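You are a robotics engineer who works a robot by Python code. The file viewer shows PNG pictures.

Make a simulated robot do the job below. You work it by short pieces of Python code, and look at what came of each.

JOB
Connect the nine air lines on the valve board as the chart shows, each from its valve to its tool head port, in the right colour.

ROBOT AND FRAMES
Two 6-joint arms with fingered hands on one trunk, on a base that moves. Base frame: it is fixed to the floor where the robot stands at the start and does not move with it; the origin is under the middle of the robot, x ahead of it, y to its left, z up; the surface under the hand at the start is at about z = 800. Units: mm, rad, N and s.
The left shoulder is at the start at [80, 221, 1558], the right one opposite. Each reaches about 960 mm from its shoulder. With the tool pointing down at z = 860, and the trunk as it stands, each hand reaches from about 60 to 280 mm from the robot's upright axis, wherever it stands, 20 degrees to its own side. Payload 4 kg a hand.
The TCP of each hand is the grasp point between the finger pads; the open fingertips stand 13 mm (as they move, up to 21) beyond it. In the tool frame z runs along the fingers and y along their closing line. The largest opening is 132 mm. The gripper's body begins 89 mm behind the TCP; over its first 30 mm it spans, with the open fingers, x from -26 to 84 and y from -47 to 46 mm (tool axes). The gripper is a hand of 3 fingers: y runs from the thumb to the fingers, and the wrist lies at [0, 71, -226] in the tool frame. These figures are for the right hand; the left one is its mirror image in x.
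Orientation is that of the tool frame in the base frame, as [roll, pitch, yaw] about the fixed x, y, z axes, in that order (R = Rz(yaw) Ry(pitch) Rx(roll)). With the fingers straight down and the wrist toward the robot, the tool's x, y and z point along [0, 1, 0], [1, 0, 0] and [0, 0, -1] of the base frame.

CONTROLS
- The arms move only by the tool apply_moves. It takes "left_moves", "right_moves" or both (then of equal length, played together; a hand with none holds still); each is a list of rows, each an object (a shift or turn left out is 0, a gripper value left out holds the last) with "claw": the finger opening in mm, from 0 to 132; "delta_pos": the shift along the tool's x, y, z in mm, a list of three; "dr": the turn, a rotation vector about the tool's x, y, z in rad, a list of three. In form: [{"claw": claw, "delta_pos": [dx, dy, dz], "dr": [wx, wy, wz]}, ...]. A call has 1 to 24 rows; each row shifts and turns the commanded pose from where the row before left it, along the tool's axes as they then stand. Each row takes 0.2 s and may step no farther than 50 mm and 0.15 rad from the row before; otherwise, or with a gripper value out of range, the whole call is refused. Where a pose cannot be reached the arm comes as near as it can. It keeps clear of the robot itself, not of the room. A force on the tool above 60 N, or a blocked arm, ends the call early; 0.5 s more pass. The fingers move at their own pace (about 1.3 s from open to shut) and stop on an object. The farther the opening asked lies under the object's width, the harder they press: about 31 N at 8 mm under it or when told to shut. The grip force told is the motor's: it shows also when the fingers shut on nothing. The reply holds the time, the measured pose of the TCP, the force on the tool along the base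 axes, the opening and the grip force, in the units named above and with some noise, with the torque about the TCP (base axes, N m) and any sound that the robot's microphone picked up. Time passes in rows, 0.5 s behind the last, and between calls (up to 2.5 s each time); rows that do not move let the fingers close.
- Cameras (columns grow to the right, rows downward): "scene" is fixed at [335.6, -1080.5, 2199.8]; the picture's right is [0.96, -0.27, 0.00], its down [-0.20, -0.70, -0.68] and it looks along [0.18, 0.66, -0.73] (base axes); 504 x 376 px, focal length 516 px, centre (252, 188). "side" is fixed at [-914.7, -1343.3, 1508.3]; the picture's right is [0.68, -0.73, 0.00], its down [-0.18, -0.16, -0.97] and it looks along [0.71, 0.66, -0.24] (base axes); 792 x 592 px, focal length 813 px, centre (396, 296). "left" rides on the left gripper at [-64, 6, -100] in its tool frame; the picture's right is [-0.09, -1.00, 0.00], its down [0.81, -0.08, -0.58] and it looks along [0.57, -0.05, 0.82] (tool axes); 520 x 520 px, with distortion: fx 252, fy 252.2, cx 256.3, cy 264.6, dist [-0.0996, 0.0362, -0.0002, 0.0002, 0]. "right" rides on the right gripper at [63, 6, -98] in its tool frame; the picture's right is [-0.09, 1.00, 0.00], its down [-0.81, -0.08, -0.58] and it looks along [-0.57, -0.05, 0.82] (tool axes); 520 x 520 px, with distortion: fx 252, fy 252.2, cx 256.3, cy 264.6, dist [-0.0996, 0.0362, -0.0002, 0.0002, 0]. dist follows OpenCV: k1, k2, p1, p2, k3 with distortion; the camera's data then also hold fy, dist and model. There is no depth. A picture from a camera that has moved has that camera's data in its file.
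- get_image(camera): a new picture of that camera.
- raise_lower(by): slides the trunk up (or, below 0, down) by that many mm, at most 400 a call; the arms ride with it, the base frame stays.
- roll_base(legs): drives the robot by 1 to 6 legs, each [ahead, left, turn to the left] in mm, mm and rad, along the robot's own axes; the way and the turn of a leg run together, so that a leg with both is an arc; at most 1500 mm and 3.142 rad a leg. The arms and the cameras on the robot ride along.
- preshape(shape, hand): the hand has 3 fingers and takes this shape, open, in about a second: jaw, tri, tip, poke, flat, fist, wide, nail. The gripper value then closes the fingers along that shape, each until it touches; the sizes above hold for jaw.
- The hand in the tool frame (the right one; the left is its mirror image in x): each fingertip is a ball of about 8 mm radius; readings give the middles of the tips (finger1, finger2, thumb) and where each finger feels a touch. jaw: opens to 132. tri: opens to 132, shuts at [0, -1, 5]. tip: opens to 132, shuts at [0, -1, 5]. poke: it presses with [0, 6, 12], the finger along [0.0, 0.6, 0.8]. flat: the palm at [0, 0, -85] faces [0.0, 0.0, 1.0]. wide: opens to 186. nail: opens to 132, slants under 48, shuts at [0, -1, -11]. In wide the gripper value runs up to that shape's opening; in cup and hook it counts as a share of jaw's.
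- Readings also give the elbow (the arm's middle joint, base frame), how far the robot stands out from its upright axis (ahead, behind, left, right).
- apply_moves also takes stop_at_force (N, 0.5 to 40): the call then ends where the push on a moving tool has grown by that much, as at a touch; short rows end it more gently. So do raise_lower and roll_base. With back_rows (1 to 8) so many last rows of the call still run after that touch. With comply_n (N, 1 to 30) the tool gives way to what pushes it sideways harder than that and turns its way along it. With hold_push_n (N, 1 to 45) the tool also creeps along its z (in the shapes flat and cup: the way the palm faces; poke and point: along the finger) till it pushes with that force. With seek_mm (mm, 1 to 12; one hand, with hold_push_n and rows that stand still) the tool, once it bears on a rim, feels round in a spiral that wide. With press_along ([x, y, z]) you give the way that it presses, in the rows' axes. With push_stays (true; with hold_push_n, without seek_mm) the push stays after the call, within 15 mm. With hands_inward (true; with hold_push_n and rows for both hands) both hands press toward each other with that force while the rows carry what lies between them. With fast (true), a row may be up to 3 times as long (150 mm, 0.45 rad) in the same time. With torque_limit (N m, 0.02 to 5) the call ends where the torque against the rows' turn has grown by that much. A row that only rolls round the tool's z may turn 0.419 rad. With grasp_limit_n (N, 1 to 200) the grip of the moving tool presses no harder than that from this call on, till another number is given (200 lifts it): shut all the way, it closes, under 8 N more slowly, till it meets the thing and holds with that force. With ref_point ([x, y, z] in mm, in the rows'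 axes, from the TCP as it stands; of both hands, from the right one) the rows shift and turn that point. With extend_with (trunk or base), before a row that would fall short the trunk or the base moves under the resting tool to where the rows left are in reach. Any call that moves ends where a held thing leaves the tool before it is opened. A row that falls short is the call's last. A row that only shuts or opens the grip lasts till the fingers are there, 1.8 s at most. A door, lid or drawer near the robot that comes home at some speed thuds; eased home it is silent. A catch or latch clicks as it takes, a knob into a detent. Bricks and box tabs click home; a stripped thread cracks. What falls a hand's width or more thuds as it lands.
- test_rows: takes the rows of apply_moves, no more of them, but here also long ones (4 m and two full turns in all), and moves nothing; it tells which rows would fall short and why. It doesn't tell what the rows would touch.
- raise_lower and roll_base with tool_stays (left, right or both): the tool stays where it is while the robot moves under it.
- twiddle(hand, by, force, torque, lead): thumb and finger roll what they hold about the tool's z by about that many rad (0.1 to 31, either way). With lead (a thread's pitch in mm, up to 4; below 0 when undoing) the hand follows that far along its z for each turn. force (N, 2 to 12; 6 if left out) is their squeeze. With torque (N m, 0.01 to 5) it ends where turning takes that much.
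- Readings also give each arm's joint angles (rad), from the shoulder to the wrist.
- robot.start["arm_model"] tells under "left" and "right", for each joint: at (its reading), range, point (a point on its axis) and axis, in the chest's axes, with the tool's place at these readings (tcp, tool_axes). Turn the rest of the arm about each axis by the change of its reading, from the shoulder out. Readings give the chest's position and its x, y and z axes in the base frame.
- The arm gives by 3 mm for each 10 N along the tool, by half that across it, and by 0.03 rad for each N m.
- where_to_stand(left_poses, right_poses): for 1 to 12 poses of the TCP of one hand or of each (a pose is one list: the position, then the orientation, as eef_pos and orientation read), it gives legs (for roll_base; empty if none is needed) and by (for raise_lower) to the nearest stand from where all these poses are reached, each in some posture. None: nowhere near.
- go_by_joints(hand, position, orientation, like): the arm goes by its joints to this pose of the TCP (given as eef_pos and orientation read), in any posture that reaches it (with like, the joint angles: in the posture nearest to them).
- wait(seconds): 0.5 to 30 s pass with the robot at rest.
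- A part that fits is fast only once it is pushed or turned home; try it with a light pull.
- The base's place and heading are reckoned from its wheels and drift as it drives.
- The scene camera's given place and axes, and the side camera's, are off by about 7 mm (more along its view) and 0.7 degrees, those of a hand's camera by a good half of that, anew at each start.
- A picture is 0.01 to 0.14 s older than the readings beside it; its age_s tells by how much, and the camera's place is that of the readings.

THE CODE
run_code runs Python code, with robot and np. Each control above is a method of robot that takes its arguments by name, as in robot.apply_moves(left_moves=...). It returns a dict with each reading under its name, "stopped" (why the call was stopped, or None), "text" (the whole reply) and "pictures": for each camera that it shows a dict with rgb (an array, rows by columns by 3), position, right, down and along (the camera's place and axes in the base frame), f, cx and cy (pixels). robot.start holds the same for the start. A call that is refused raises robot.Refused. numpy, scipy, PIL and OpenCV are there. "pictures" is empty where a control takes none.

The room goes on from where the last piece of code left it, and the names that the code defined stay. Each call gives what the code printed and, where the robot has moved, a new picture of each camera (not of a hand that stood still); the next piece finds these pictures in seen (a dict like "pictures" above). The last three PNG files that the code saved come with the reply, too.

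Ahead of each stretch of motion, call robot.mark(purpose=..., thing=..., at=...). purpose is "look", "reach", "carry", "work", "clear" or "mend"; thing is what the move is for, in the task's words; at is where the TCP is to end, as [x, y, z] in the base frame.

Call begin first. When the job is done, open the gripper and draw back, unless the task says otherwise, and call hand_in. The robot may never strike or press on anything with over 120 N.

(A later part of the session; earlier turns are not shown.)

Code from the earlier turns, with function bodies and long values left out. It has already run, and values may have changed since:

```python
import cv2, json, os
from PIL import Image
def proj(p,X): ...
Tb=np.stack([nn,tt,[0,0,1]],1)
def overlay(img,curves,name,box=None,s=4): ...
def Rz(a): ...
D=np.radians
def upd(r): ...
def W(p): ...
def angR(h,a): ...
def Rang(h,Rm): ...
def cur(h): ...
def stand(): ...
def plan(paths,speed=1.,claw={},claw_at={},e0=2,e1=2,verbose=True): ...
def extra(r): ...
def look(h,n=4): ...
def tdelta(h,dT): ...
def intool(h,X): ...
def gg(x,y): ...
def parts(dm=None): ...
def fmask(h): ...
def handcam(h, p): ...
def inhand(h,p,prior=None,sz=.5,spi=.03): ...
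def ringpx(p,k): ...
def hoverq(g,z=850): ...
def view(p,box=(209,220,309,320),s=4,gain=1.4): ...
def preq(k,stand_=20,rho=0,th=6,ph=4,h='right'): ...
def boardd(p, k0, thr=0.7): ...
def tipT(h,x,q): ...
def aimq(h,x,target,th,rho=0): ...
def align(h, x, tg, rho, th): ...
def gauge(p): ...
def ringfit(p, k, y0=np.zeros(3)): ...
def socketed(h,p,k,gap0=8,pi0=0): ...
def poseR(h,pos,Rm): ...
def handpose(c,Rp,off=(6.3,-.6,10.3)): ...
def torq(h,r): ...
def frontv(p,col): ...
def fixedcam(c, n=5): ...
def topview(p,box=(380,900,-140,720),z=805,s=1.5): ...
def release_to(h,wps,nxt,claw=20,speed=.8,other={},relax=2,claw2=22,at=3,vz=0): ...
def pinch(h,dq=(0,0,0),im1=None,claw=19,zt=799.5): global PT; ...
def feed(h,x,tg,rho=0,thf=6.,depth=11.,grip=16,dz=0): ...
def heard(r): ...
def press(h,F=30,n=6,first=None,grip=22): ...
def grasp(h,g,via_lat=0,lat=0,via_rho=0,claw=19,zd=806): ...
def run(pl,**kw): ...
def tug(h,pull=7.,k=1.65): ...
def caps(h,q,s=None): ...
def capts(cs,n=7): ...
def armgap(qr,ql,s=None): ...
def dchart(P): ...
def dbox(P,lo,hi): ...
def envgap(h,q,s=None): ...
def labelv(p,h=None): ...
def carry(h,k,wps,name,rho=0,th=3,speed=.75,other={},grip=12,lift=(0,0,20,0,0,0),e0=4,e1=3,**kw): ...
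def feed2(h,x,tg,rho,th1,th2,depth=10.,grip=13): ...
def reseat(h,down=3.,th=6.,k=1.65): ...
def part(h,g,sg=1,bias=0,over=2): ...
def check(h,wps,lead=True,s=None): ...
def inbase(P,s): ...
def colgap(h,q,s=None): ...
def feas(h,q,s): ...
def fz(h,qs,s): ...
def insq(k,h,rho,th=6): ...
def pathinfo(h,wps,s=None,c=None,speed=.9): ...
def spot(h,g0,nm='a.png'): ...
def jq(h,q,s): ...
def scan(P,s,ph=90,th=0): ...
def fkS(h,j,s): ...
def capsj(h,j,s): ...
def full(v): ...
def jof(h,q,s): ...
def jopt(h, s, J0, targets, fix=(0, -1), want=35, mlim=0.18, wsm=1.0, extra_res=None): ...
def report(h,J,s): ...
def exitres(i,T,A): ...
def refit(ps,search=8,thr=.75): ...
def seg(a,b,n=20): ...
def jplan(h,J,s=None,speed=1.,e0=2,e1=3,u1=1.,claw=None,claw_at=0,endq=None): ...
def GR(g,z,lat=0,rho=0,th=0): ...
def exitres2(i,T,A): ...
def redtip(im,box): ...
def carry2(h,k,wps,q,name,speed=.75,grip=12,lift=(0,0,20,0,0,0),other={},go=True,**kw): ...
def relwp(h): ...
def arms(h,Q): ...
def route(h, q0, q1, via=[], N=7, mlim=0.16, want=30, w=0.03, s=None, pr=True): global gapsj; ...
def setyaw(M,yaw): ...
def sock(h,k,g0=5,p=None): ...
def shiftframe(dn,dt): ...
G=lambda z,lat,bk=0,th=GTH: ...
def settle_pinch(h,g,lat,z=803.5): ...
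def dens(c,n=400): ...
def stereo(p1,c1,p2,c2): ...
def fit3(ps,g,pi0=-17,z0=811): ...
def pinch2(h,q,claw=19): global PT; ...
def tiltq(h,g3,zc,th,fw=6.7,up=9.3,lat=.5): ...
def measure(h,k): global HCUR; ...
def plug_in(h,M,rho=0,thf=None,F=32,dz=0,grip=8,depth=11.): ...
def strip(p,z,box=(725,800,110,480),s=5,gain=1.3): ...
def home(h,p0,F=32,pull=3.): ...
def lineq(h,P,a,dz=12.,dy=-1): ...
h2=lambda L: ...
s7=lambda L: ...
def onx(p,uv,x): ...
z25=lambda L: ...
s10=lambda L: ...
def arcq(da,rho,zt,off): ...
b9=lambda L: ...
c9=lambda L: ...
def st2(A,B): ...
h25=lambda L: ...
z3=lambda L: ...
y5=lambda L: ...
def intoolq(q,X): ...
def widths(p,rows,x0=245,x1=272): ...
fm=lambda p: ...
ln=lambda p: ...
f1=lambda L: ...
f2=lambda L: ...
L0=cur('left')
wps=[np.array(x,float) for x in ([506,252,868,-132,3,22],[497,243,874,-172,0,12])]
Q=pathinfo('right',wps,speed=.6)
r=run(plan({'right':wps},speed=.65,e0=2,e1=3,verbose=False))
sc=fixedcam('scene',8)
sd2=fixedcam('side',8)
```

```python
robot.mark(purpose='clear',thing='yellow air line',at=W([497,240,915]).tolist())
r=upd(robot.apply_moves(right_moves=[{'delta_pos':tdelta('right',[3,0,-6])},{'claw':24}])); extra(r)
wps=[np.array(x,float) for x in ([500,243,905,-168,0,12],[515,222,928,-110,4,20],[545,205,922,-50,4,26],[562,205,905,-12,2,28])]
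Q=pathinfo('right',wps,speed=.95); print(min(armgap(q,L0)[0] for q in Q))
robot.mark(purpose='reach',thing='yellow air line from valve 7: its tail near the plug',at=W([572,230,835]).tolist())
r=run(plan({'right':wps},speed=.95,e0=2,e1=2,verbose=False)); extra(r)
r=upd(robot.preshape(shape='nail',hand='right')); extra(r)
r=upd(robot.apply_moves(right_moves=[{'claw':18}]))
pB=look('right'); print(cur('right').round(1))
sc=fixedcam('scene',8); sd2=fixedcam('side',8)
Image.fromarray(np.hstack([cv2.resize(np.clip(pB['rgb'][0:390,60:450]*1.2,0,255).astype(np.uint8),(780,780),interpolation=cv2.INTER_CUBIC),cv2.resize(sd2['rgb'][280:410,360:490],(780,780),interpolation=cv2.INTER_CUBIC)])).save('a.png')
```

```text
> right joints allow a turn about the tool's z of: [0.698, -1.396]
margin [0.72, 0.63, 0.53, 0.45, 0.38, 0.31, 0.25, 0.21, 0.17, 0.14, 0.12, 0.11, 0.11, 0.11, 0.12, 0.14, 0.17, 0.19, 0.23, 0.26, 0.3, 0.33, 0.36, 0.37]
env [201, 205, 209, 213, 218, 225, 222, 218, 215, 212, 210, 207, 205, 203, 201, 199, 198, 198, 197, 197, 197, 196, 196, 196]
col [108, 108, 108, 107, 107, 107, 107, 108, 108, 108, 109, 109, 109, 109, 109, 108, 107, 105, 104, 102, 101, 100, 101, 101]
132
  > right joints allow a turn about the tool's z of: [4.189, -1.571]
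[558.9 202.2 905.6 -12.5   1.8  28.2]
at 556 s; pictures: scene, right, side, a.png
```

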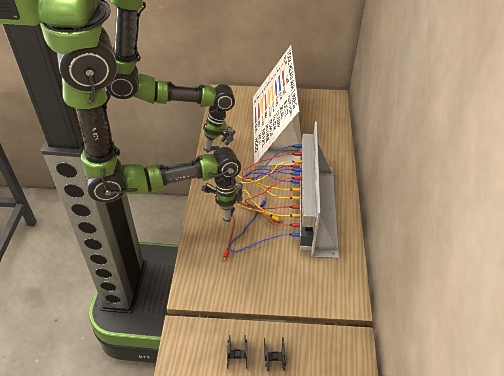

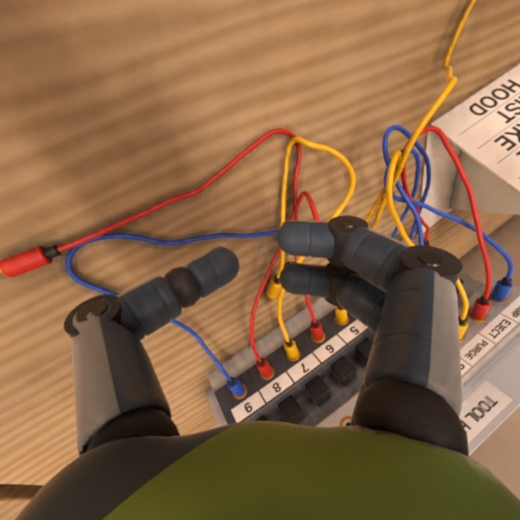

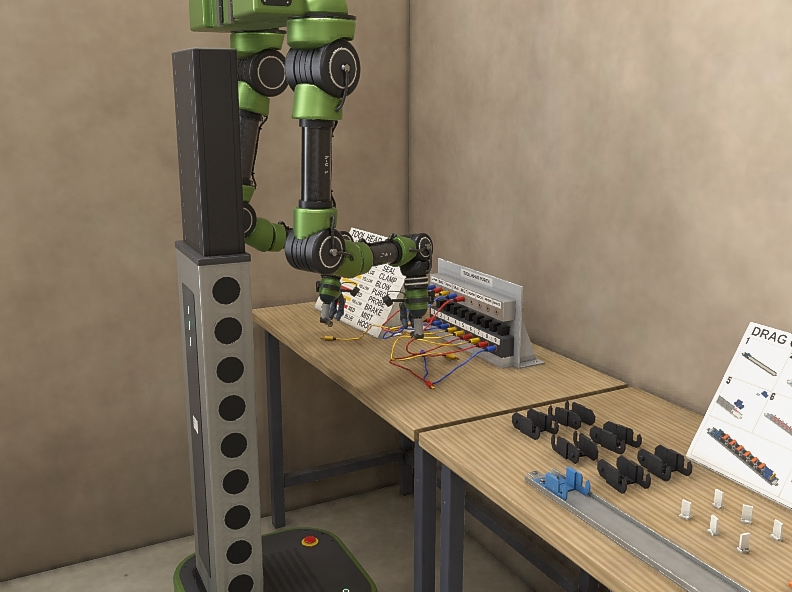

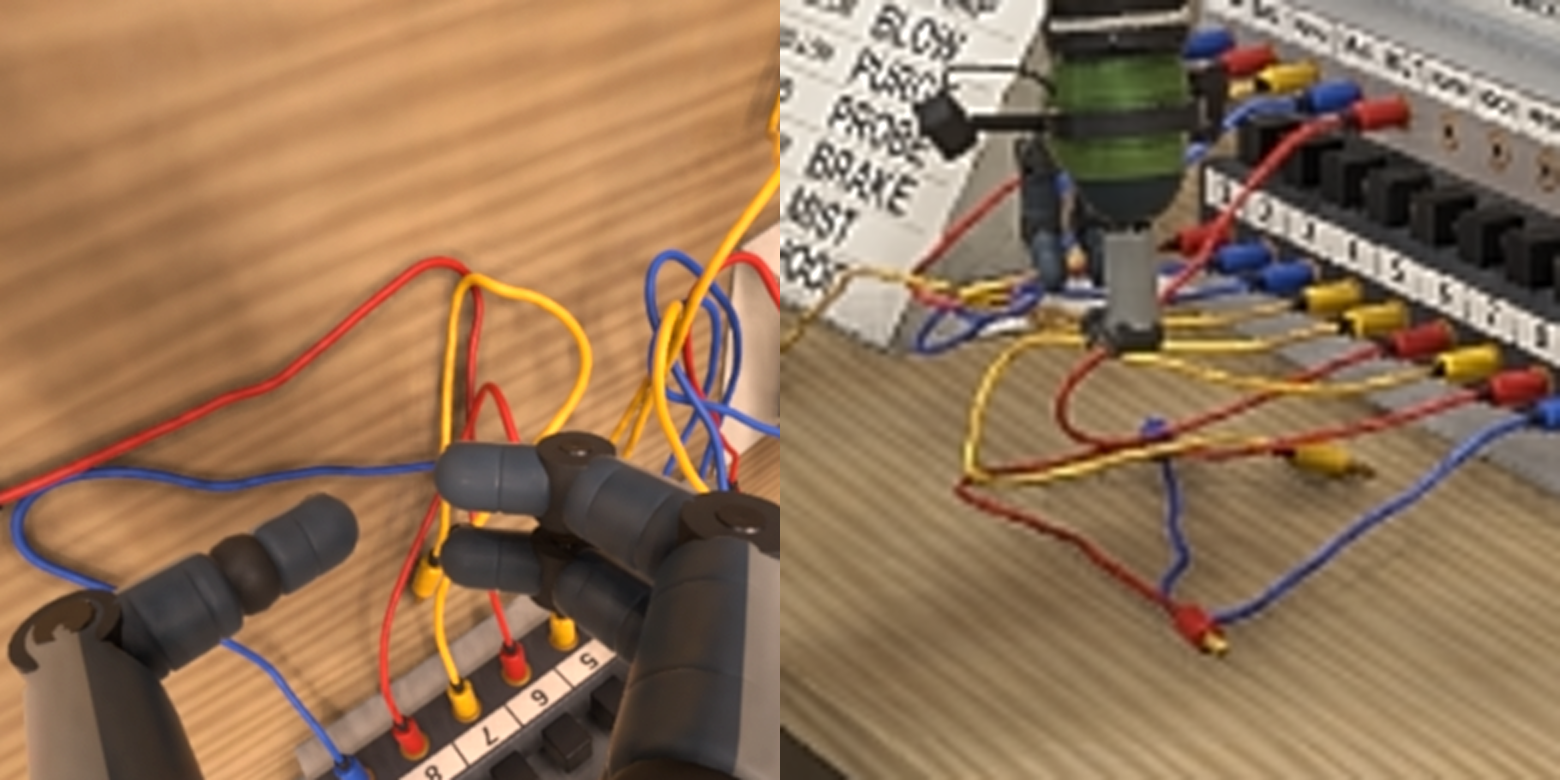

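```python
g1=lambda L:[(60+x/2-.25,y/2-.25) for x,y in L]; g2=lambda L:[(360+(x-780)/6-.42,280+y/6-.42) for x,y in L]
T_=stereo(pB,g1([(461,290),(455,320),(451,360),(448,400),(446,435),(443,510),(440,540),(428,578)]),sd2,g2([(968,470),(985,482),(1030,479),(1090,466),(1150,450),(1200,441),(1260,443),(1290,452),(1322,460),(1372,473)])); print(T_)
R_=stereo(pB,g1([(468,430),(476,400),(490,385),(505,400),(514,435)]),sd2,g2([(1150,452),(1090,440),(1065,420),(1065,395),(1085,368),(1110,348)])); print(R_)
R2_=stereo(pB,g1([(435,505),(415,550),(395,610),(385,670)]),sd2,g2([(1150,452),(1220,455),(1290,443),(1360,428),(1430,408),(1480,395)])); print(R2_)
F_=stereo(pB,g1([(478,278),(510,292),(550,306),(578,332),(587,365),(572,405),(545,433)]),sd2,g2([(968,470),(972,440),(980,405),(998,368),(1020,347),(1050,341),(1090,345),(1160,356),(1230,376)])); print(F_)
```

```text
[[559.3 293.7 805.4   0.1]
 [571.8 288.8 802.8   0.1]
 [586.5 279.6 806.9   0.2]
 [601.7 270.6 811.3   0.2]
 [615.6 262.4 816.    0.4]
 [648.  245.8 824.4   0.3]
 [666.  239.3 823.8   0.2]
 [697.2 228.4 813.9   0. ]]
[[585.2 249.8 862.    0.1]
 [598.9 276.  827.4   0.1]
 [595.9 282.5 830.5   3.9]
 [615.6 298.9 815.8   0. ]
 [650.7 310.7 801.    0.1]]
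[[649.  245.4 817.    0.2]
 [662.  224.6 823.8   0.1]
 [680.1 199.7 834.4   0.3]
 [704.8 179.  844.6   0.3]]
[[557.8 302.  807.2   1.2]
 [564.  308.1 820.5   0.1]
 [574.  320.6 830.4   0.2]
 [582.6 320.8 846.    0.1]
 [590.7 312.8 858.3   0.1]
 [600.1 298.3 863.8   0. ]
 [602.1 280.1 867.5   0.2]]
at 556 s; pictures: none, as the robot has not moved
```

```python
pB=look('right',8); sc=fixedcam('scene',20); sd2=fixedcam('side',20)
Image.fromarray(cv2.resize(np.clip(pB['rgb'][110:330,220:380]*1.3,0,255).astype(np.uint8),(800,1100),interpolation=cv2.INTER_CUBIC)).save('a.png')
Image.fromarray(np.hstack([cv2.resize(sc['rgb'][170:240,225:295],(840,840),interpolation=cv2.INTER_LANCZOS4),cv2.resize(sd2['rgb'][315:385,385:455],(840,840),interpolation=cv2.INTER_LANCZOS4)])).save('b.png')
```

```text
at 556 s; pictures: a.png, b.png
```

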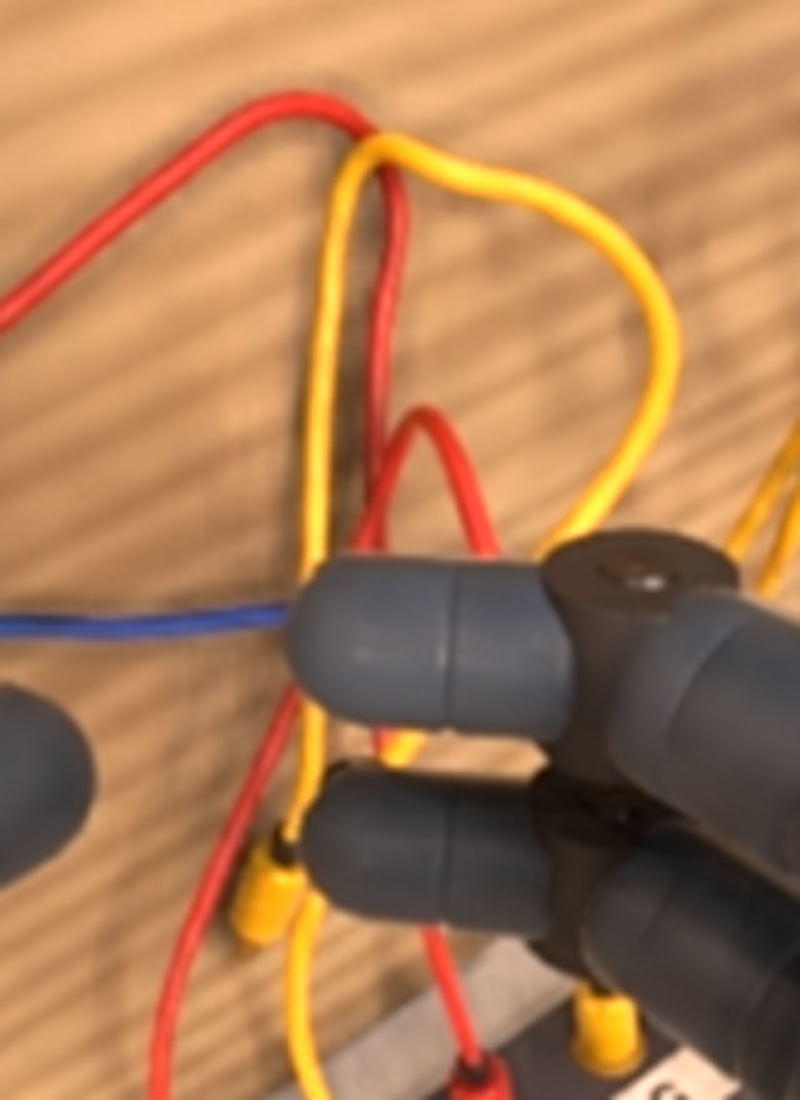

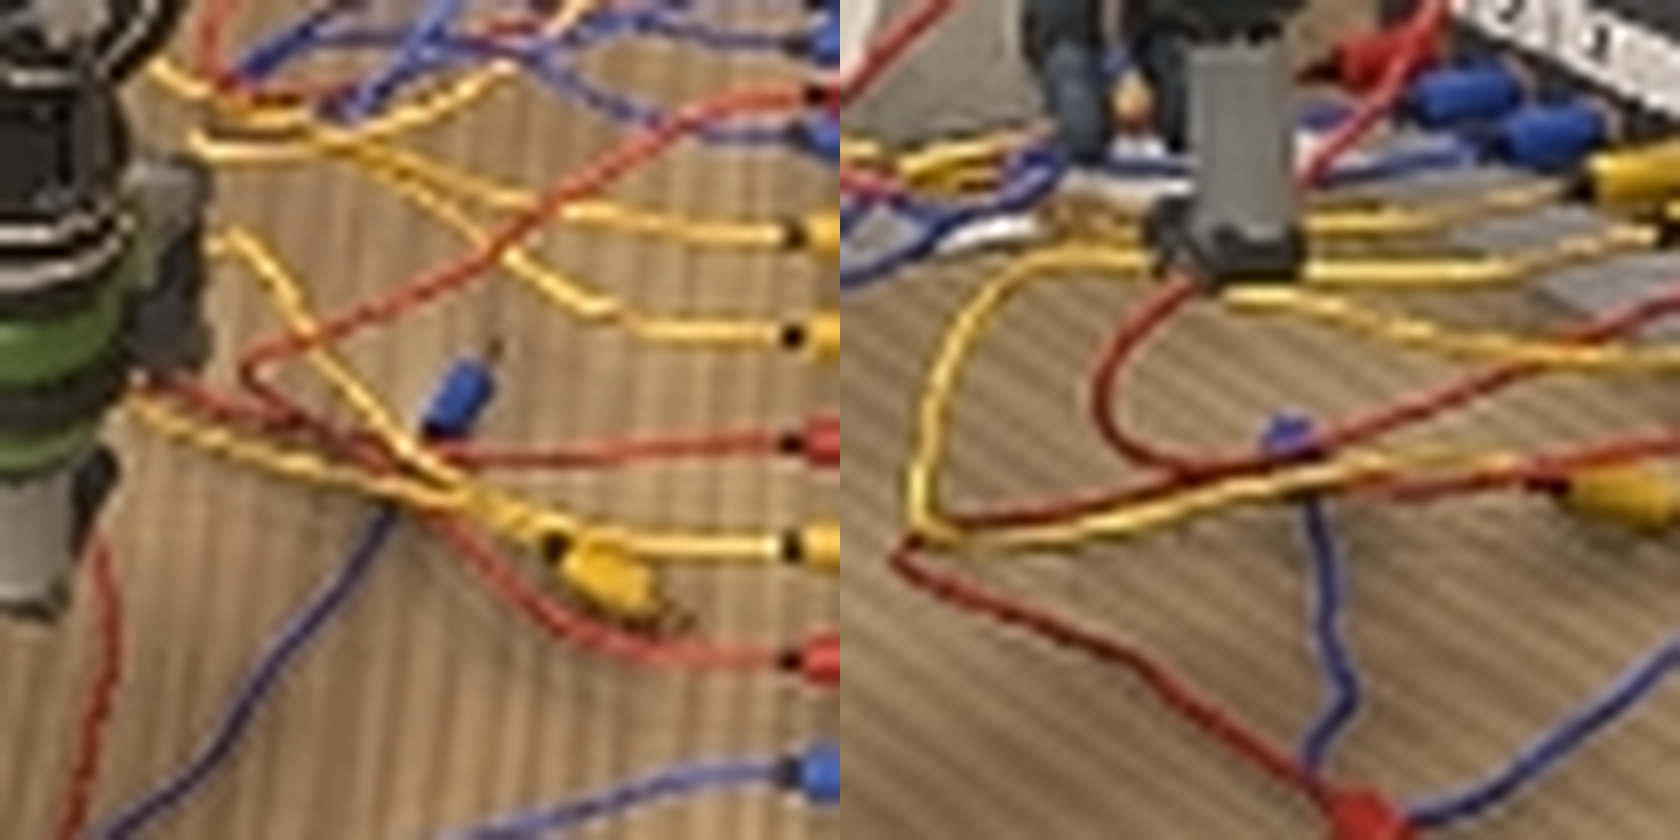

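```python
hA=lambda L:[(220+x/5-.4,110+y/5-.4) for x,y in L]; sA=lambda L:[(225+x/12-.46,170+y/12-.46) for x,y in L]; dA=lambda L:[(385+(x-840)/12-.46,315+y/12-.46) for x,y in L]
Th=hA([(375,148),(345,190),(333,260),(324,340),(319,420),(316,500),(314,560),(313,730),(305,790),(292,835)])
Ts=sA([(140,405),(200,432),(280,460),(360,485),(430,500),(500,520),(545,540)])
Td=dA([(925,520),(945,537),(1010,543),(1100,528),(1200,505),(1300,480),(1380,467),(1460,465),(1530,480)])
print(stereo(pB,Th,sc,Ts)); print(stereo(pB,Th,sd2,Td))
Rh=hA([(360,545),(380,490),(400,440),(425,412),(452,435),(472,490),(488,545)])
Rsc=sA([(600,635),(500,580),(440,520),(380,470),(310,425),(260,392),(245,375),(260,358),(330,335),(420,295)])
Rd=dA([(1400,490),(1300,480),(1200,475),(1150,463),(1110,430),(1100,390),(1115,350),(1150,315),(1195,285)])
print(stereo(pB,Rh[:4],sc,Rsc[:7])); print(stereo(pB,Rh[:4],sd2,Rd[:6])); print(stereo(pB,Rh[3:],sc,Rsc[6:])); print(stereo(pB,Rh[3:],sd2,Rd[5:]))
print('R1',stereo(pB,hA([(390,180),(398,230),(385,300),(378,380),(376,460)]),sd2,dA([(900,560),(930,530),(1000,520),(1100,500),(1200,478),(1300,455),(1400,420)])))
```

```text
[[610.7 387.3 666.9   0. ]
 [563.9 295.7 798.6   0.5]
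 [566.1 279.1 817.5   0.4]
 [578.3 273.4 817.7   0. ]
 [594.5 270.8 813.3   0. ]
 [612.2 267.8 809.5   0. ]
 [624.5 263.9 809.5   0. ]
 [651.6 247.2 822.6   0. ]
 [652.4 236.8 834.9   0. ]
 [646.1 226.3 848.9   0. ]]
[[556.3 296.2 809.3   2.5]
 [560.6 291.1 806.    0.2]
 [572.3 286.5 804.2   0.2]
 [584.2 279.6 806.4   0.2]
 [596.8 272.7 809.7   0. ]
 [609.6 265.9 813.3   0. ]
 [619.2 260.6 816.4   0.1]
 [651.4 247.2 822.6   0.3]
 [665.2 241.5 822.5   0.1]
 [677.5 236.3 819.7   0.1]]
[[626.1 273.9 810.9   0. ]
 [614.  279.  815.1   0. ]
 [601.9 281.8 821.6   0. ]
 [594.  283.2 829.7   0.1]]
[[621.3 270.6 817.4   0.1]
 [611.5 277.  818.6   0.1]
 [598.4 278.7 826.7   0. ]
 [594.3 281.7 831.7   2.9]]
[[592.7 282.2 832.2   1.2]
 [595.3 282.3 838.1   0.1]
 [599.3 277.  849.    0. ]
 [603.8 272.1 858.    0. ]]
[[589.4 276.1 840.3   4.5]
 [594.8 281.7 838.8   0. ]
 [596.7 274.6 852.5   0. ]
 [602.9 271.4 859.    0.1]]
R1 [[563.3 301.1 805.1   0. ]
 [572.4 300.6 805.3   0.1]
 [582.8 293.8 807.    0.2]
 [595.1 286.3 810.7   0.3]
 [608.  280.1 814.1   0.2]]
at 556 s; pictures: none, as the robot has not moved
```

```python
Uh=hA([(385,146),(420,160),(470,180),(530,190),(590,222),(640,275),(668,345),(655,420),(610,490),(560,540)])
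Ud=dA([(925,520),(920,480),(928,420),(945,360),(985,295),(1030,262),(1090,255),(1150,262),(1230,295),(1310,305)])
U_=stereo(pB,Uh,sd2,Ud); print(U_)
s=stand(); R0=cur('right')
for P,ph,th in (([569,314,825],50,38),([569,314,825],60,25)):
    for rho in (-20,-35,-50):
        q=lineq('left',P,[ph,th,rho]); print(P,ph,th,rho,feas('left',q,s),armgap(R0,q) if feas('left',q,s)[0]>-.5 else '')
for a in ([40,0,-45],[40,10,-35],[60,0,-45],[25,0,-40]):
    ql=lineq('left',[515,335,870],a); qr=lineq('right',[565,277,836],[-22,-8,30]); print(a,feas('left',ql,s),feas('right',qr,s),armgap(qr,ql) if feas('left',ql,s)[0]>-.5 else '')
```

```text
[[553.8 293.5 816.7   2.3]
 [559.4 302.5 813.3   0.6]
 [560.8 302.8 826.2   0.1]
 [568.3 316.  824.8   0.1]
 [573.5 319.3 835.4   0.1]
 [579.5 317.5 848.3   0.1]
 [587.1 312.5 858.9   0.2]
 [594.  303.  864.9   0.2]
 [599.1 289.9 867.9   0.1]
 [599.6 276.6 870.9   0.2]]
[569, 314, 825] 50 38 -20 (np.float64(0.33), 165, 109) (-41, 'cam', 'wrist')
[569, 314, 825] 50 38 -35 (np.float64(0.54), 165, 106) (3, 'cam', 'wrist')
[569, 314, 825] 50 38 -50 (np.float64(0.78), 167, 114) (42, 'cam', 'wrist')
[569, 314, 825] 60 25 -20 (np.float64(0.33), 165, 113) (-14, 'f', 'wrist')
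[569, 314, 825] 60 25 -35 (np.float64(0.57), 168, 107) (14, 'cam', 'wrist')
[569, 314, 825] 60 25 -50 (np.float64(0.84), 169, 117) (47, 'f2', 'f')
[40, 0, -45] (np.float64(0.7), 168, 102) (np.float64(0.51), 159, 124) (19, 'f', 'f2')
[40, 10, -35] (np.float64(0.6), 176, 125) (np.float64(0.51), 159, 124) (16, 'f', 'f2')
[60, 0, -45] (np.float64(0.69), 180, 129) (np.float64(0.51), 159, 124) (17, 'f', 'f2')
[25, 0, -40] (np.float64(0.68), 153, 91) (np.float64(0.51), 159, 124) (20, 'f', 'f2')
at 556 s; pictures: none, as the robot has not moved
```

```python
qU=lineq('left',[565,310,823],[58,32,-48]); axL=angR('left',qU[3:])[:,2]; print(qU.round(1),axL.round(2))
wps=[np.array([478,455,885,108,14,-28.]),np.r_[qU[:3]-85*axL+[0,18,10],70,28,-44],np.r_[qU[:3]-42*axL,qU[3:]]]
Q=pathinfo('left',wps,speed=.8); g_=min(armgap(R0,q) for q in Q); print(g_)
F=np.array([feas('left',q,s) for q in Q],float)
if g_[0]>25 and F[:,0].min()>.08 and F[:,2].min()>20:
    robot.mark(purpose='mend',thing='yellow air line from valve 7: lift its loop for the other hand',at=W(qU[:3]).tolist())
    r=run(plan({'left':wps},speed=.8,e0=2,e1=3,claw={'left':16},verbose=False)); extra(r)
    pL=look('left'); pB=look('right'); print(cur('left').round(1))
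    Image.fromarray(np.hstack([overlay(np.clip(pL['rgb']*1.2,0,255).astype(np.uint8),[(proj(pL,np.array([W(x[:3]) for x in U_])),(0,255,0))],None,(130,100,390,360),3),cv2.resize(np.clip(pB['rgb'][60:320,200:460]*1.2,0,255).astype(np.uint8),(780,780),interpolation=cv2.INTER_CUBIC)])).save('a.png')
```

```text
[575.4 311.  816.9  58.   32.  -48. ] [ 0.82  0.12 -0.57]
margin [0.26, 0.27, 0.28, 0.29, 0.3, 0.32, 0.33, 0.34, 0.35, 0.37, 0.41, 0.49, 0.58, 0.63]
env [108, 114, 122, 129, 134, 141, 150, 163, 178, 192, 203, 204, 197, 192]
col [44, 48, 63, 84, 105, 124, 137, 144, 146, 144, 142, 138, 131, 128]
(33, 'f2', 'f')
  > left joints allow a turn about the tool's z of: [4.363, -1.396]
[542.8 306.9 841.1  58.2  32.  -48.1]
at 560 s; pictures: scene, left, side, a.png
```

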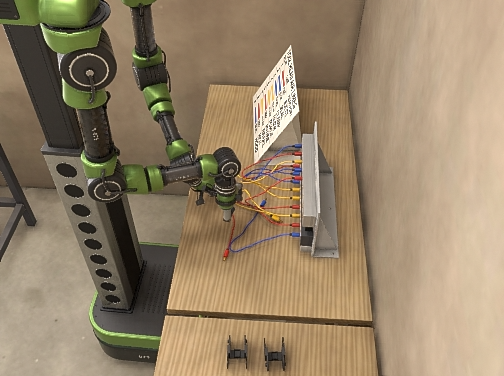

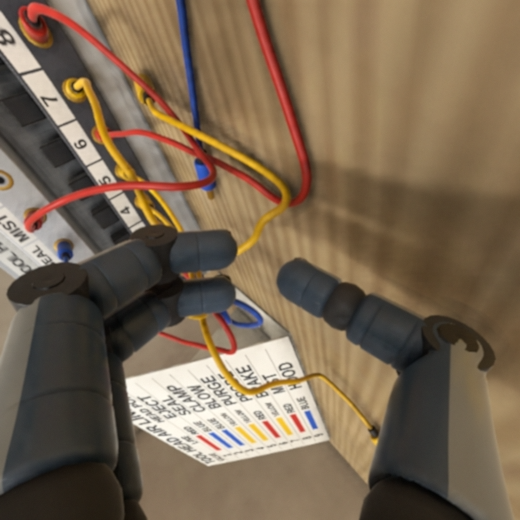

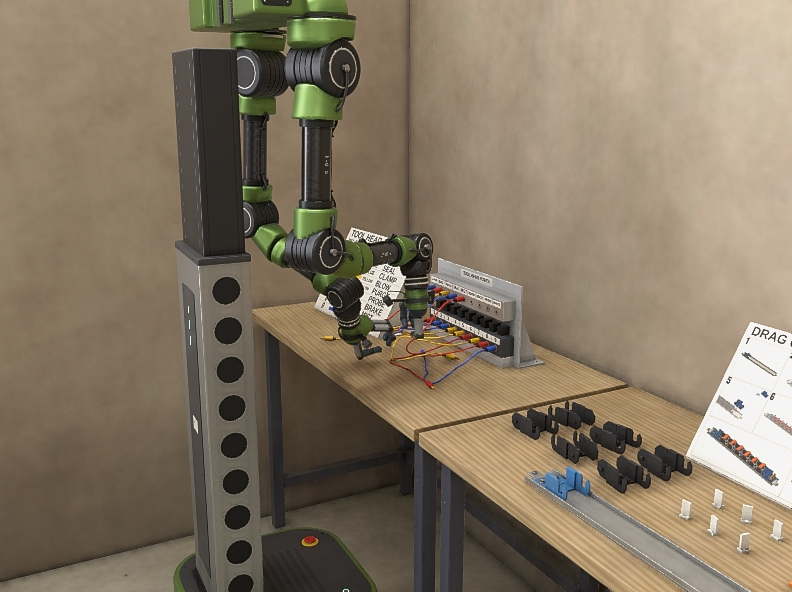

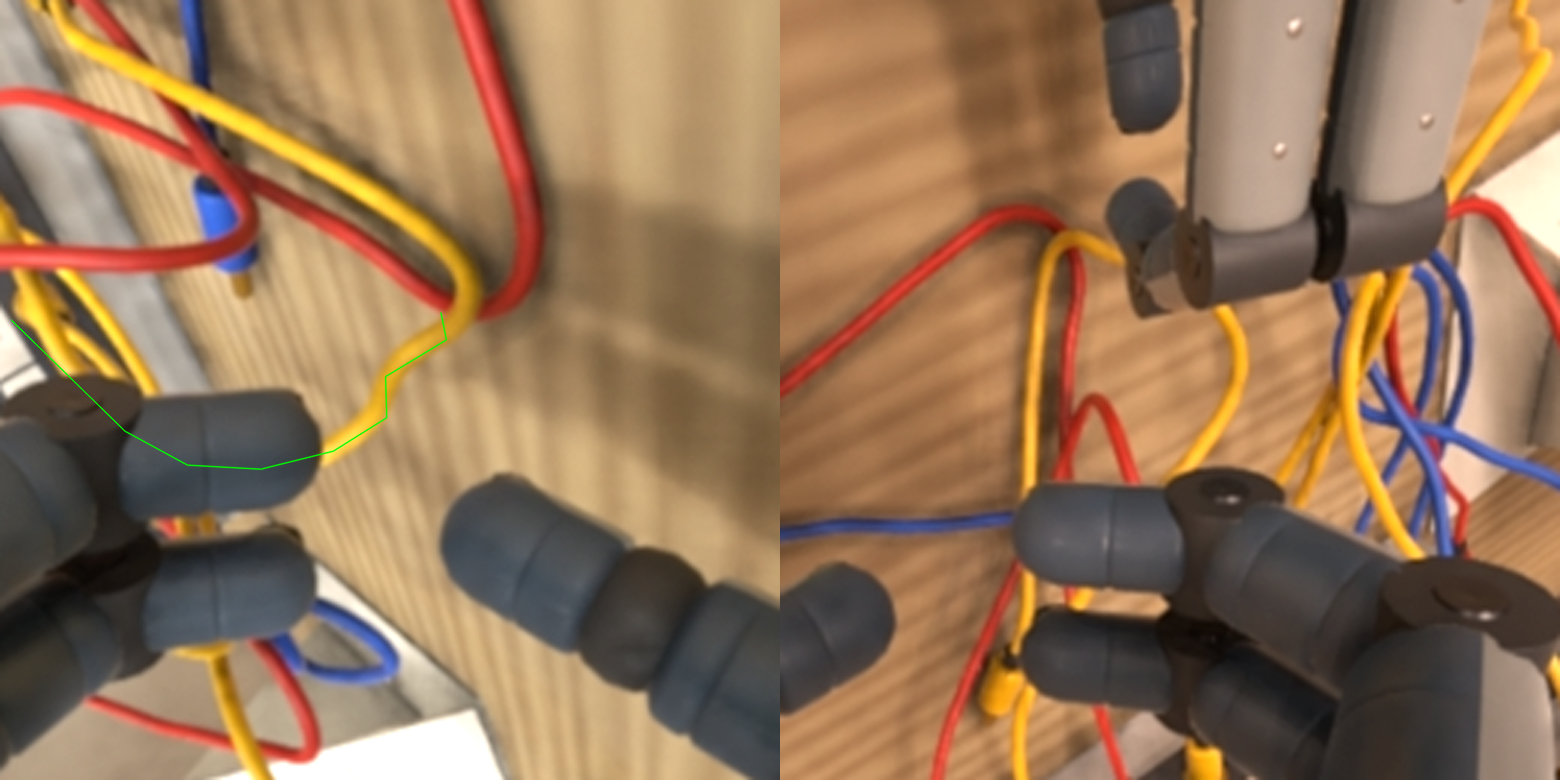

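```python
l3=lambda L:[(130+x/3-.33,100+y/3-.33) for x,y in L]
pOld=dict(pB)
U2=stereo(pL,l3([(330,170),(400,213),(450,255),(468,295),(455,325),(425,345),(395,368),(380,400),(362,428),(330,450)]),pB,hA([(324,340),(333,260),(345,190),(375,148),(420,160),(470,180),(530,190),(590,222),(640,275),(668,345),(655,420)]))
c=cur('left'); RL=angR('left',c[3:])
for x in U2: print(x,((x[:3]-c[:3])@RL).round(1))
for v in ([0,-16,-12],[0,-33,-20],[0,-52,-47],[-12,16,-11],[-64,6,-100]): print(v,(qU[:3]+RL@np.array(v)).round(0))
```

```text
[580.2 274.6 814.1   1.1] [-35.4  12.5  42. ]
[572.5 283.9 807.3   0. ] [-30.   -0.2  40.6]
[560.5 289.5 807.6   0.1] [-26.1  -8.8  31.3]
[555.1 294.3 809.7   0.2] [-21.5 -11.9  26.3]
[555.8 298.5 813.2   0.1] [-16.2 -10.4  25.4]
[558.1 300.2 818.5   0. ] [-12.5  -5.8  24.4]
[560.7 302.5 823.9   0. ] [-8.2 -1.1 23.8]
[564.5 309.1 826.8   0.1] [-0.6  0.9 26. ]
[568.  314.7 830.4   0.1] [ 6.3  3.6 27.5]
[573.2 318.5 836.    0.1] [12.3  9.4 29. ]
[0, -16, -12] [556. 315. 812.]
[0, -33, -20] [540. 320. 804.]
[0, -52, -47] [508. 324. 805.]
[-12, 16, -11] [574. 293. 831.]
[-64, 6, -100] [490. 238. 855.]
at 560 s; pictures: none, as the robot has not moved
```

```python
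Rn=RL@Rz(D(24)); Pn=c[:3]+RL@np.array([0,1.8,26+12.5+2]); qU2=np.r_[Pn,Rang('left',Rn)]; print(qU2.round(1),feas('left',qU2,s),armgap(R0,qU2))
for v in ([0,-17,-12],[0,-34,-20],[0,-53,-47],[-12,17,-11],[-64,6,-100]): print(v,(Pn+Rn@np.array(v)).round(0))
for x in U2[3:]: print(((x[:3]-Pn)@Rn).round(1))
```

```text
[576.9 311.1 819.5  34.   47.9 -32.4] (np.float64(0.55), 165, 106) (9, 'cam', 'wrist')
[0, -17, -12] [559. 322. 817.]
[0, -34, -20] [545. 332. 813.]
[0, -53, -47] [514. 343. 818.]
[-12, 17, -11] [572. 289. 827.]
[-64, 6, -100] [477. 250. 839.]
[-25.2  -3.8 -14.2]
[-19.8  -4.6 -15.1]
[-14.5  -1.8 -16.1]
[ -8.7   0.7 -16.7]
[ -0.9  -0.6 -14.5]
[  6.4  -0.9 -13. ]
[ 14.4   1.9 -11.5]
at 560 s; pictures: none, as the robot has not moved
```

```python
Rn=RL@Rz(D(21)); Pn=c[:3]+RL@np.array([0,1.5,40]); qU2=np.r_[Pn,Rang('left',Rn)]
wR=[np.array([572,178,898,-18,-4,30.])]; print(armgap(wR[0],qU2))
wL=[np.r_[Pn-20*Rn[:,2],qU2[3:]],qU2]
r=run(plan({'left':wL,'right':wR},speed=.5,e0=1,e1=3,verbose=False)); extra(r)
pL=look('left'); F=Tb.T@np.array(r['left_wrist_force']); print(cur('left').round(1),F.round(1))
im1=cv2.resize(np.clip(pL['rgb'][160:360,160:360]*1.2,0,255).astype(np.uint8),(600,600),interpolation=cv2.INTER_CUBIC)
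if np.abs(F).max()<3:
    r=upd(robot.apply_moves(left_moves=[{'claw':0},{}],grasp_limit_n=7)); print(r['left_fingertips'],r['left_grip_width'])
pL=look('left')
Image.fromarray(np.hstack([im1,cv2.resize(np.clip(pL['rgb'][160:360,160:360]*1.2,0,255).astype(np.uint8),(600,600),interpolation=cv2.INTER_CUBIC)])).save('a.png')
```

```text
(44, 'cam', 'wrist')
  > left joints allow a turn about the tool's z of: [4.014, -1.92]
  > right joints allow a turn about the tool's z of: [1.047, -1.745]
[573.1 312.3 820.2  36.7  46.5 -34.6] [0.  0.9 0.5]
[[-12.3, 5.8, -9.9], [11.8, 4.8, -9.8], [-0.8, -9.7, -11.0]] 0.2
at 563 s; pictures: scene, right, left, side, a.png
```

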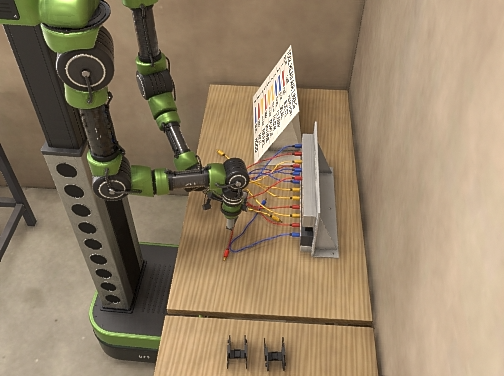

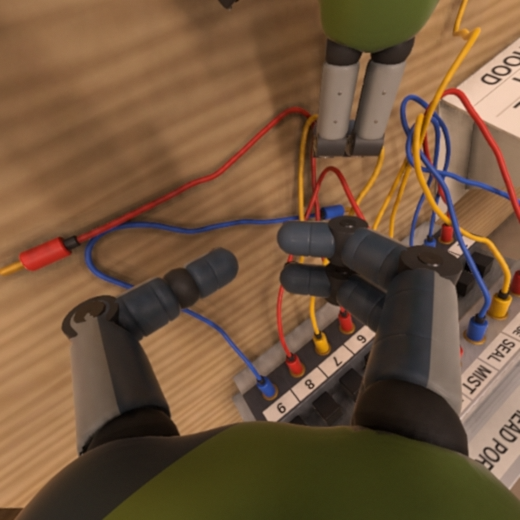

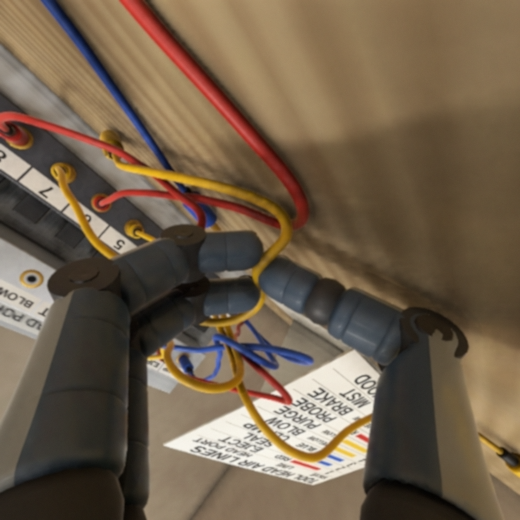

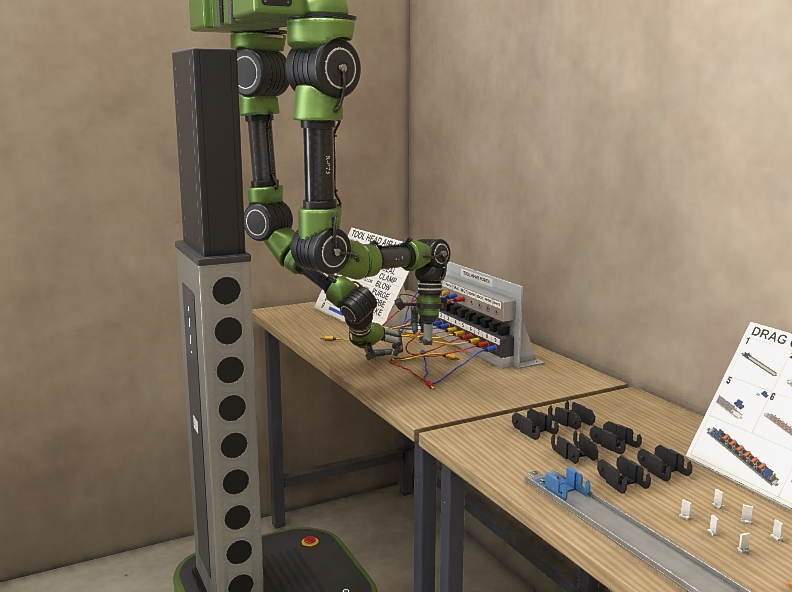

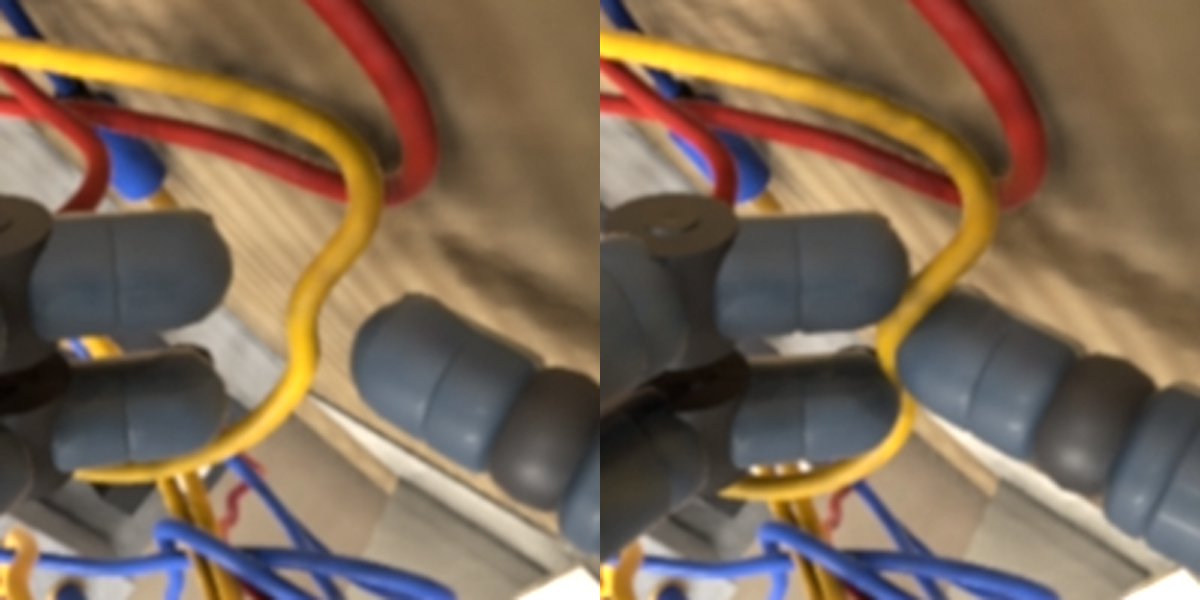

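```python
R0=cur('right'); qr=lineq('right',[588,226,835],[-5,-10,38])
for a in ([55,10,-45],[55,0,-55],[70,5,-50],[40,0,-50]):
    ql=lineq('left',[528,265,866],a); print(a,feas('left',ql,s),feas('right',qr,s),armgap(qr,ql),armgap(R0,ql))
```

```text
[55, 10, -45] (np.float64(0.73), 223, 133) (np.float64(0.62), 120, 148) (15, 'f2', 'f2') (33, 'f2', 'f')
[55, 0, -55] (np.float64(0.76), 222, 139) (np.float64(0.62), 120, 148) (19, 'f', 'f2') (45, 'f2', 'f2')
[70, 5, -50] (np.float64(0.82), 222, 139) (np.float64(0.62), 120, 148) (16, 'f2', 'f2') (40, 'f2', 'f')
[40, 0, -50] (np.float64(0.79), 206, 118) (np.float64(0.62), 120, 148) (19, 'f2', 'f2') (41, 'f2', 'f')
at 563 s; pictures: none, as the robot has not moved
```

```python
ql=lineq('left',[528,268,866],[52,4,-54]); c=cur('left')
wps=[np.array([558,300,846,43,30,-42.]),ql]
Q=pathinfo('left',wps,speed=.55); print(min(armgap(R0,q) for q in Q))
robot.mark(purpose='mend',thing='yellow air line from valve 7: hold its loop up',at=W(ql[:3]).tolist())
r=run(plan({'left':wps},speed=.55,e0=2,e1=3,verbose=False)); extra(r); print(cur('left').round(1),(Tb.T@np.array(r['left_wrist_force'])).round(1),r['left_fingertips'])
pL=look('left'); pB=look('right'); sd2=fixedcam('side',8); sc=fixedcam('scene',8)
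Image.fromarray(np.hstack([cv2.resize(np.clip(pL['rgb'][0:390,0:390]*1.2,0,255).astype(np.uint8),(780,780),interpolation=cv2.INTER_CUBIC),cv2.resize(np.clip(pB['rgb'][60:320,180:440]*1.2,0,255).astype(np.uint8),(780,780),interpolation=cv2.INTER_CUBIC)])).save('a.png')
Image.fromarray(cv2.resize(sd2['rgb'][315:395,375:475],(1000,800),interpolation=cv2.INTER_LANCZOS4)).save('b.png')
```

```text
margin [0.56, 0.57, 0.6, 0.63, 0.68, 0.74, 0.8, 0.79, 0.77, 0.77, 0.76]
env [169, 172, 177, 182, 188, 194, 200, 206, 213, 217, 219]
col [109, 114, 120, 126, 131, 136, 139, 141, 142, 142, 142]
(45, 'f2', 'f')
  > left joints allow a turn about the tool's z of: [3.142, -2.618]
[535.  263.6 858.6  51.9   4.  -53.9] [-0.4 -0.6 -0.1] [[-12.2, 5.4, -11.8], [11.8, 4.8, -9.8], [-0.2, -9.5, -11.9]]
at 566 s; pictures: scene, left, side, a.png, b.png
```

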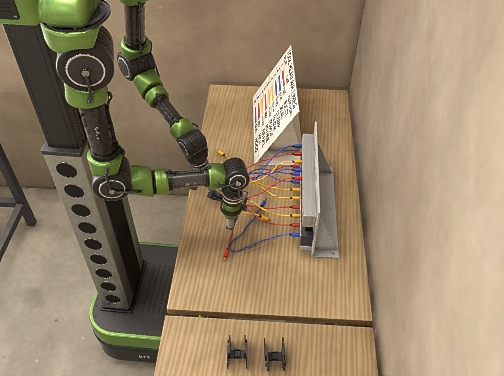

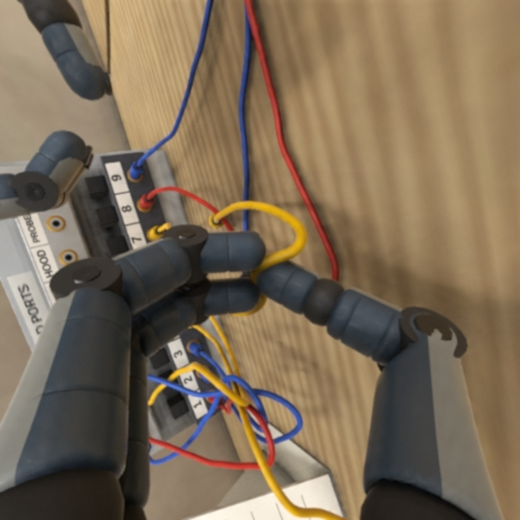

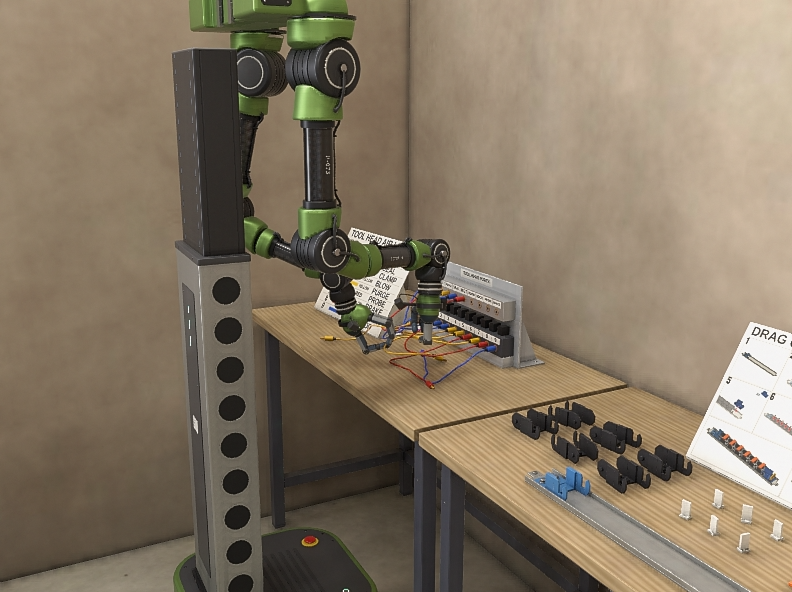

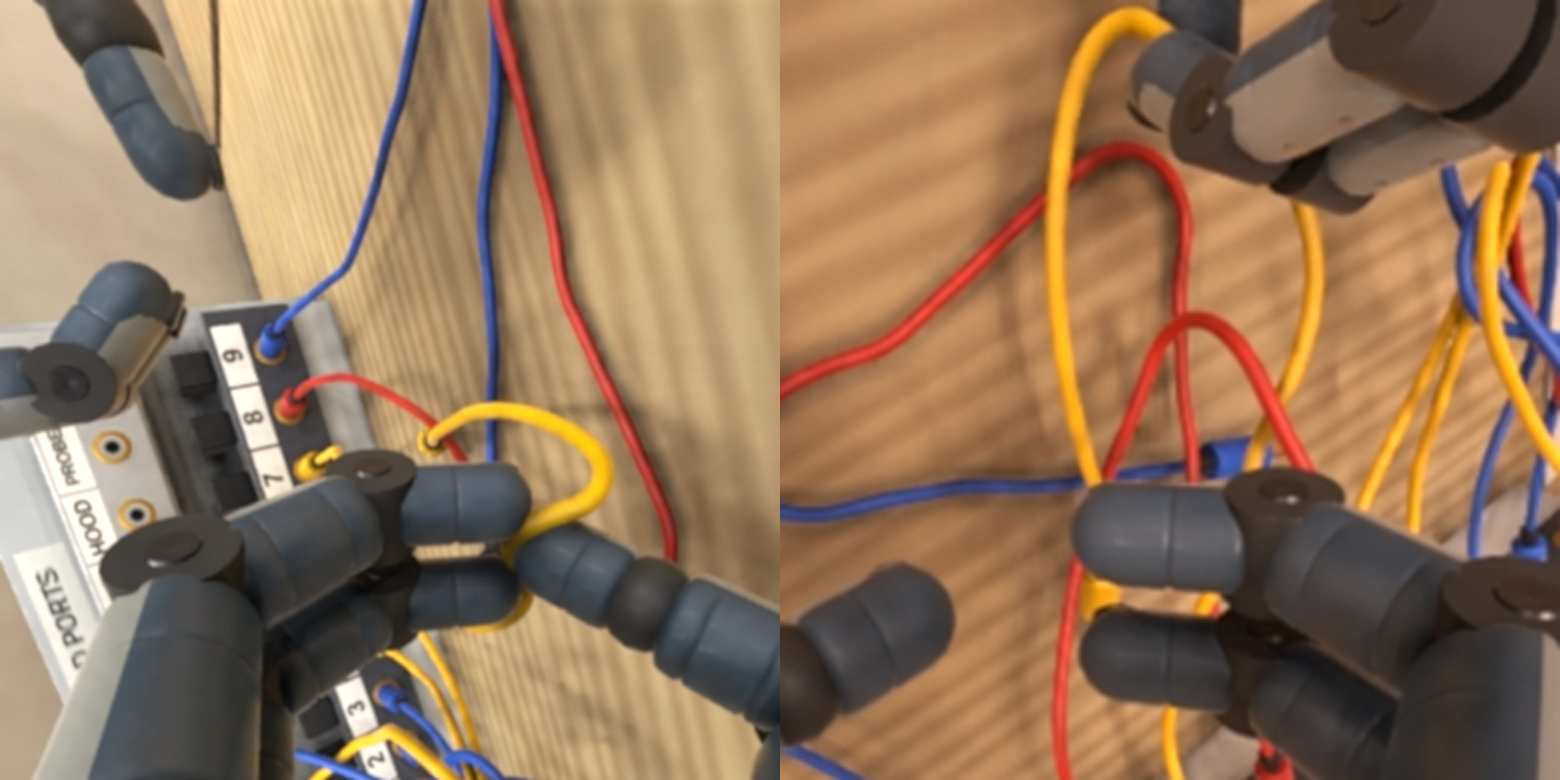

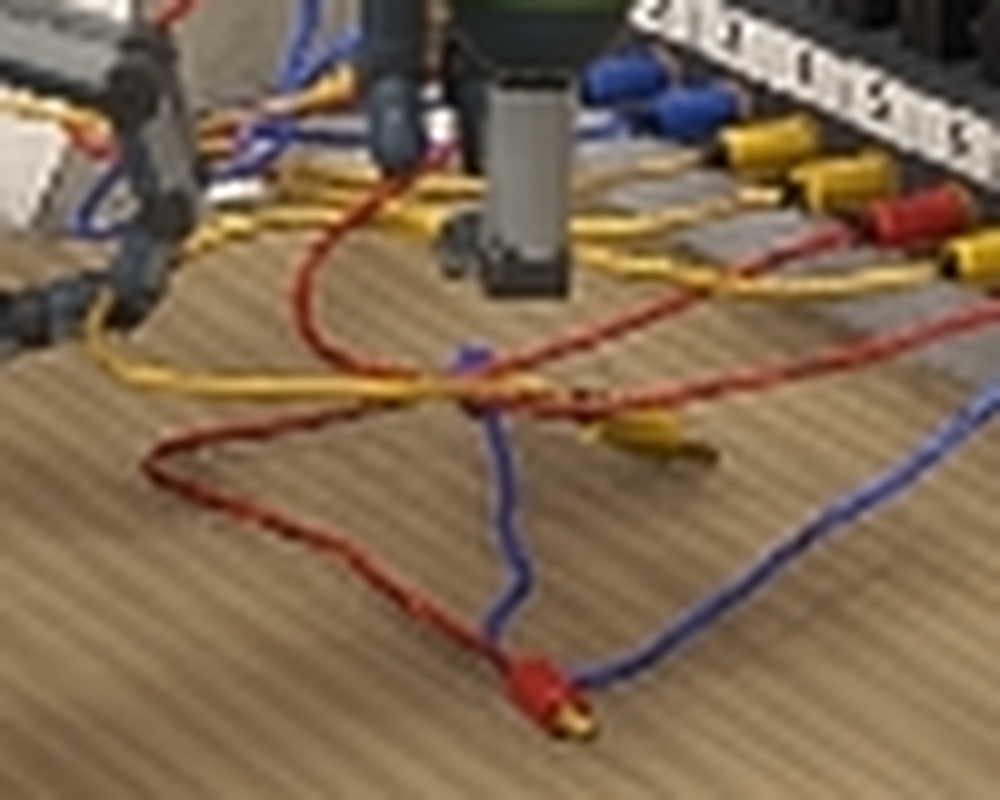

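```python
r3=lambda L:[(180+(x-780)/3-.33,60+y/3-.33) for x,y in L]; d10=lambda L:[(375+x/10-.45,315+y/10-.45) for x,y in L]
T_=stereo(pB,r3([(1095,40),(1070,100),(1058,180),(1055,260),(1061,340),(1075,420),(1093,478)]),sd2,d10([(95,335),(115,368),(170,382),(260,386),(360,386),(450,387),(540,386),(590,398)])); print(T_)
R_=stereo(pB,r3([(1112,470),(1135,410),(1160,350),(1180,325)]),sd2,d10([(600,408),(520,405),(440,388),(370,372),(325,348),(303,305)])); print(R_)
l2=lambda L:[(x/2-.25,y/2-.25) for x,y in L]
print(stereo(pB,r3([(1070,100),(1058,180),(1055,260),(1061,340),(1075,420),(1093,478)]),pL,l2([(600,465),(585,440),(555,420),(520,410),(490,409),(460,416),(440,430)])))
s=stand(); L0=cur('left')
```

```text
[[514.1 253.3 851.6   0.1]
 [522.7 248.8 844.    0.2]
 [535.6 241.3 842.5   0.1]
 [550.5 234.7 841.5   0.1]
 [568.1 229.9 840.4   0.3]
 [589.6 227.4 837.7   0.3]
 [609.1 227.9 834.7   0. ]]
[[613.6 236.6 830.1   0.1]
 [600.2 248.1 832.4   0.2]
 [585.1 256.1 839.7   0.1]
 [575.1 253.6 854.1   0.7]]
[[522.6 248.7 844.3   0. ]
 [535.5 240.9 843.1   0. ]
 [561.2 253.  808.1   0. ]
 [569.5 231.8 836.7   0. ]
 [591.1 228.9 834.6   0. ]
 [610.5 228.9 832.6   0. ]]
at 566 s; pictures: none, as the robot has not moved
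```

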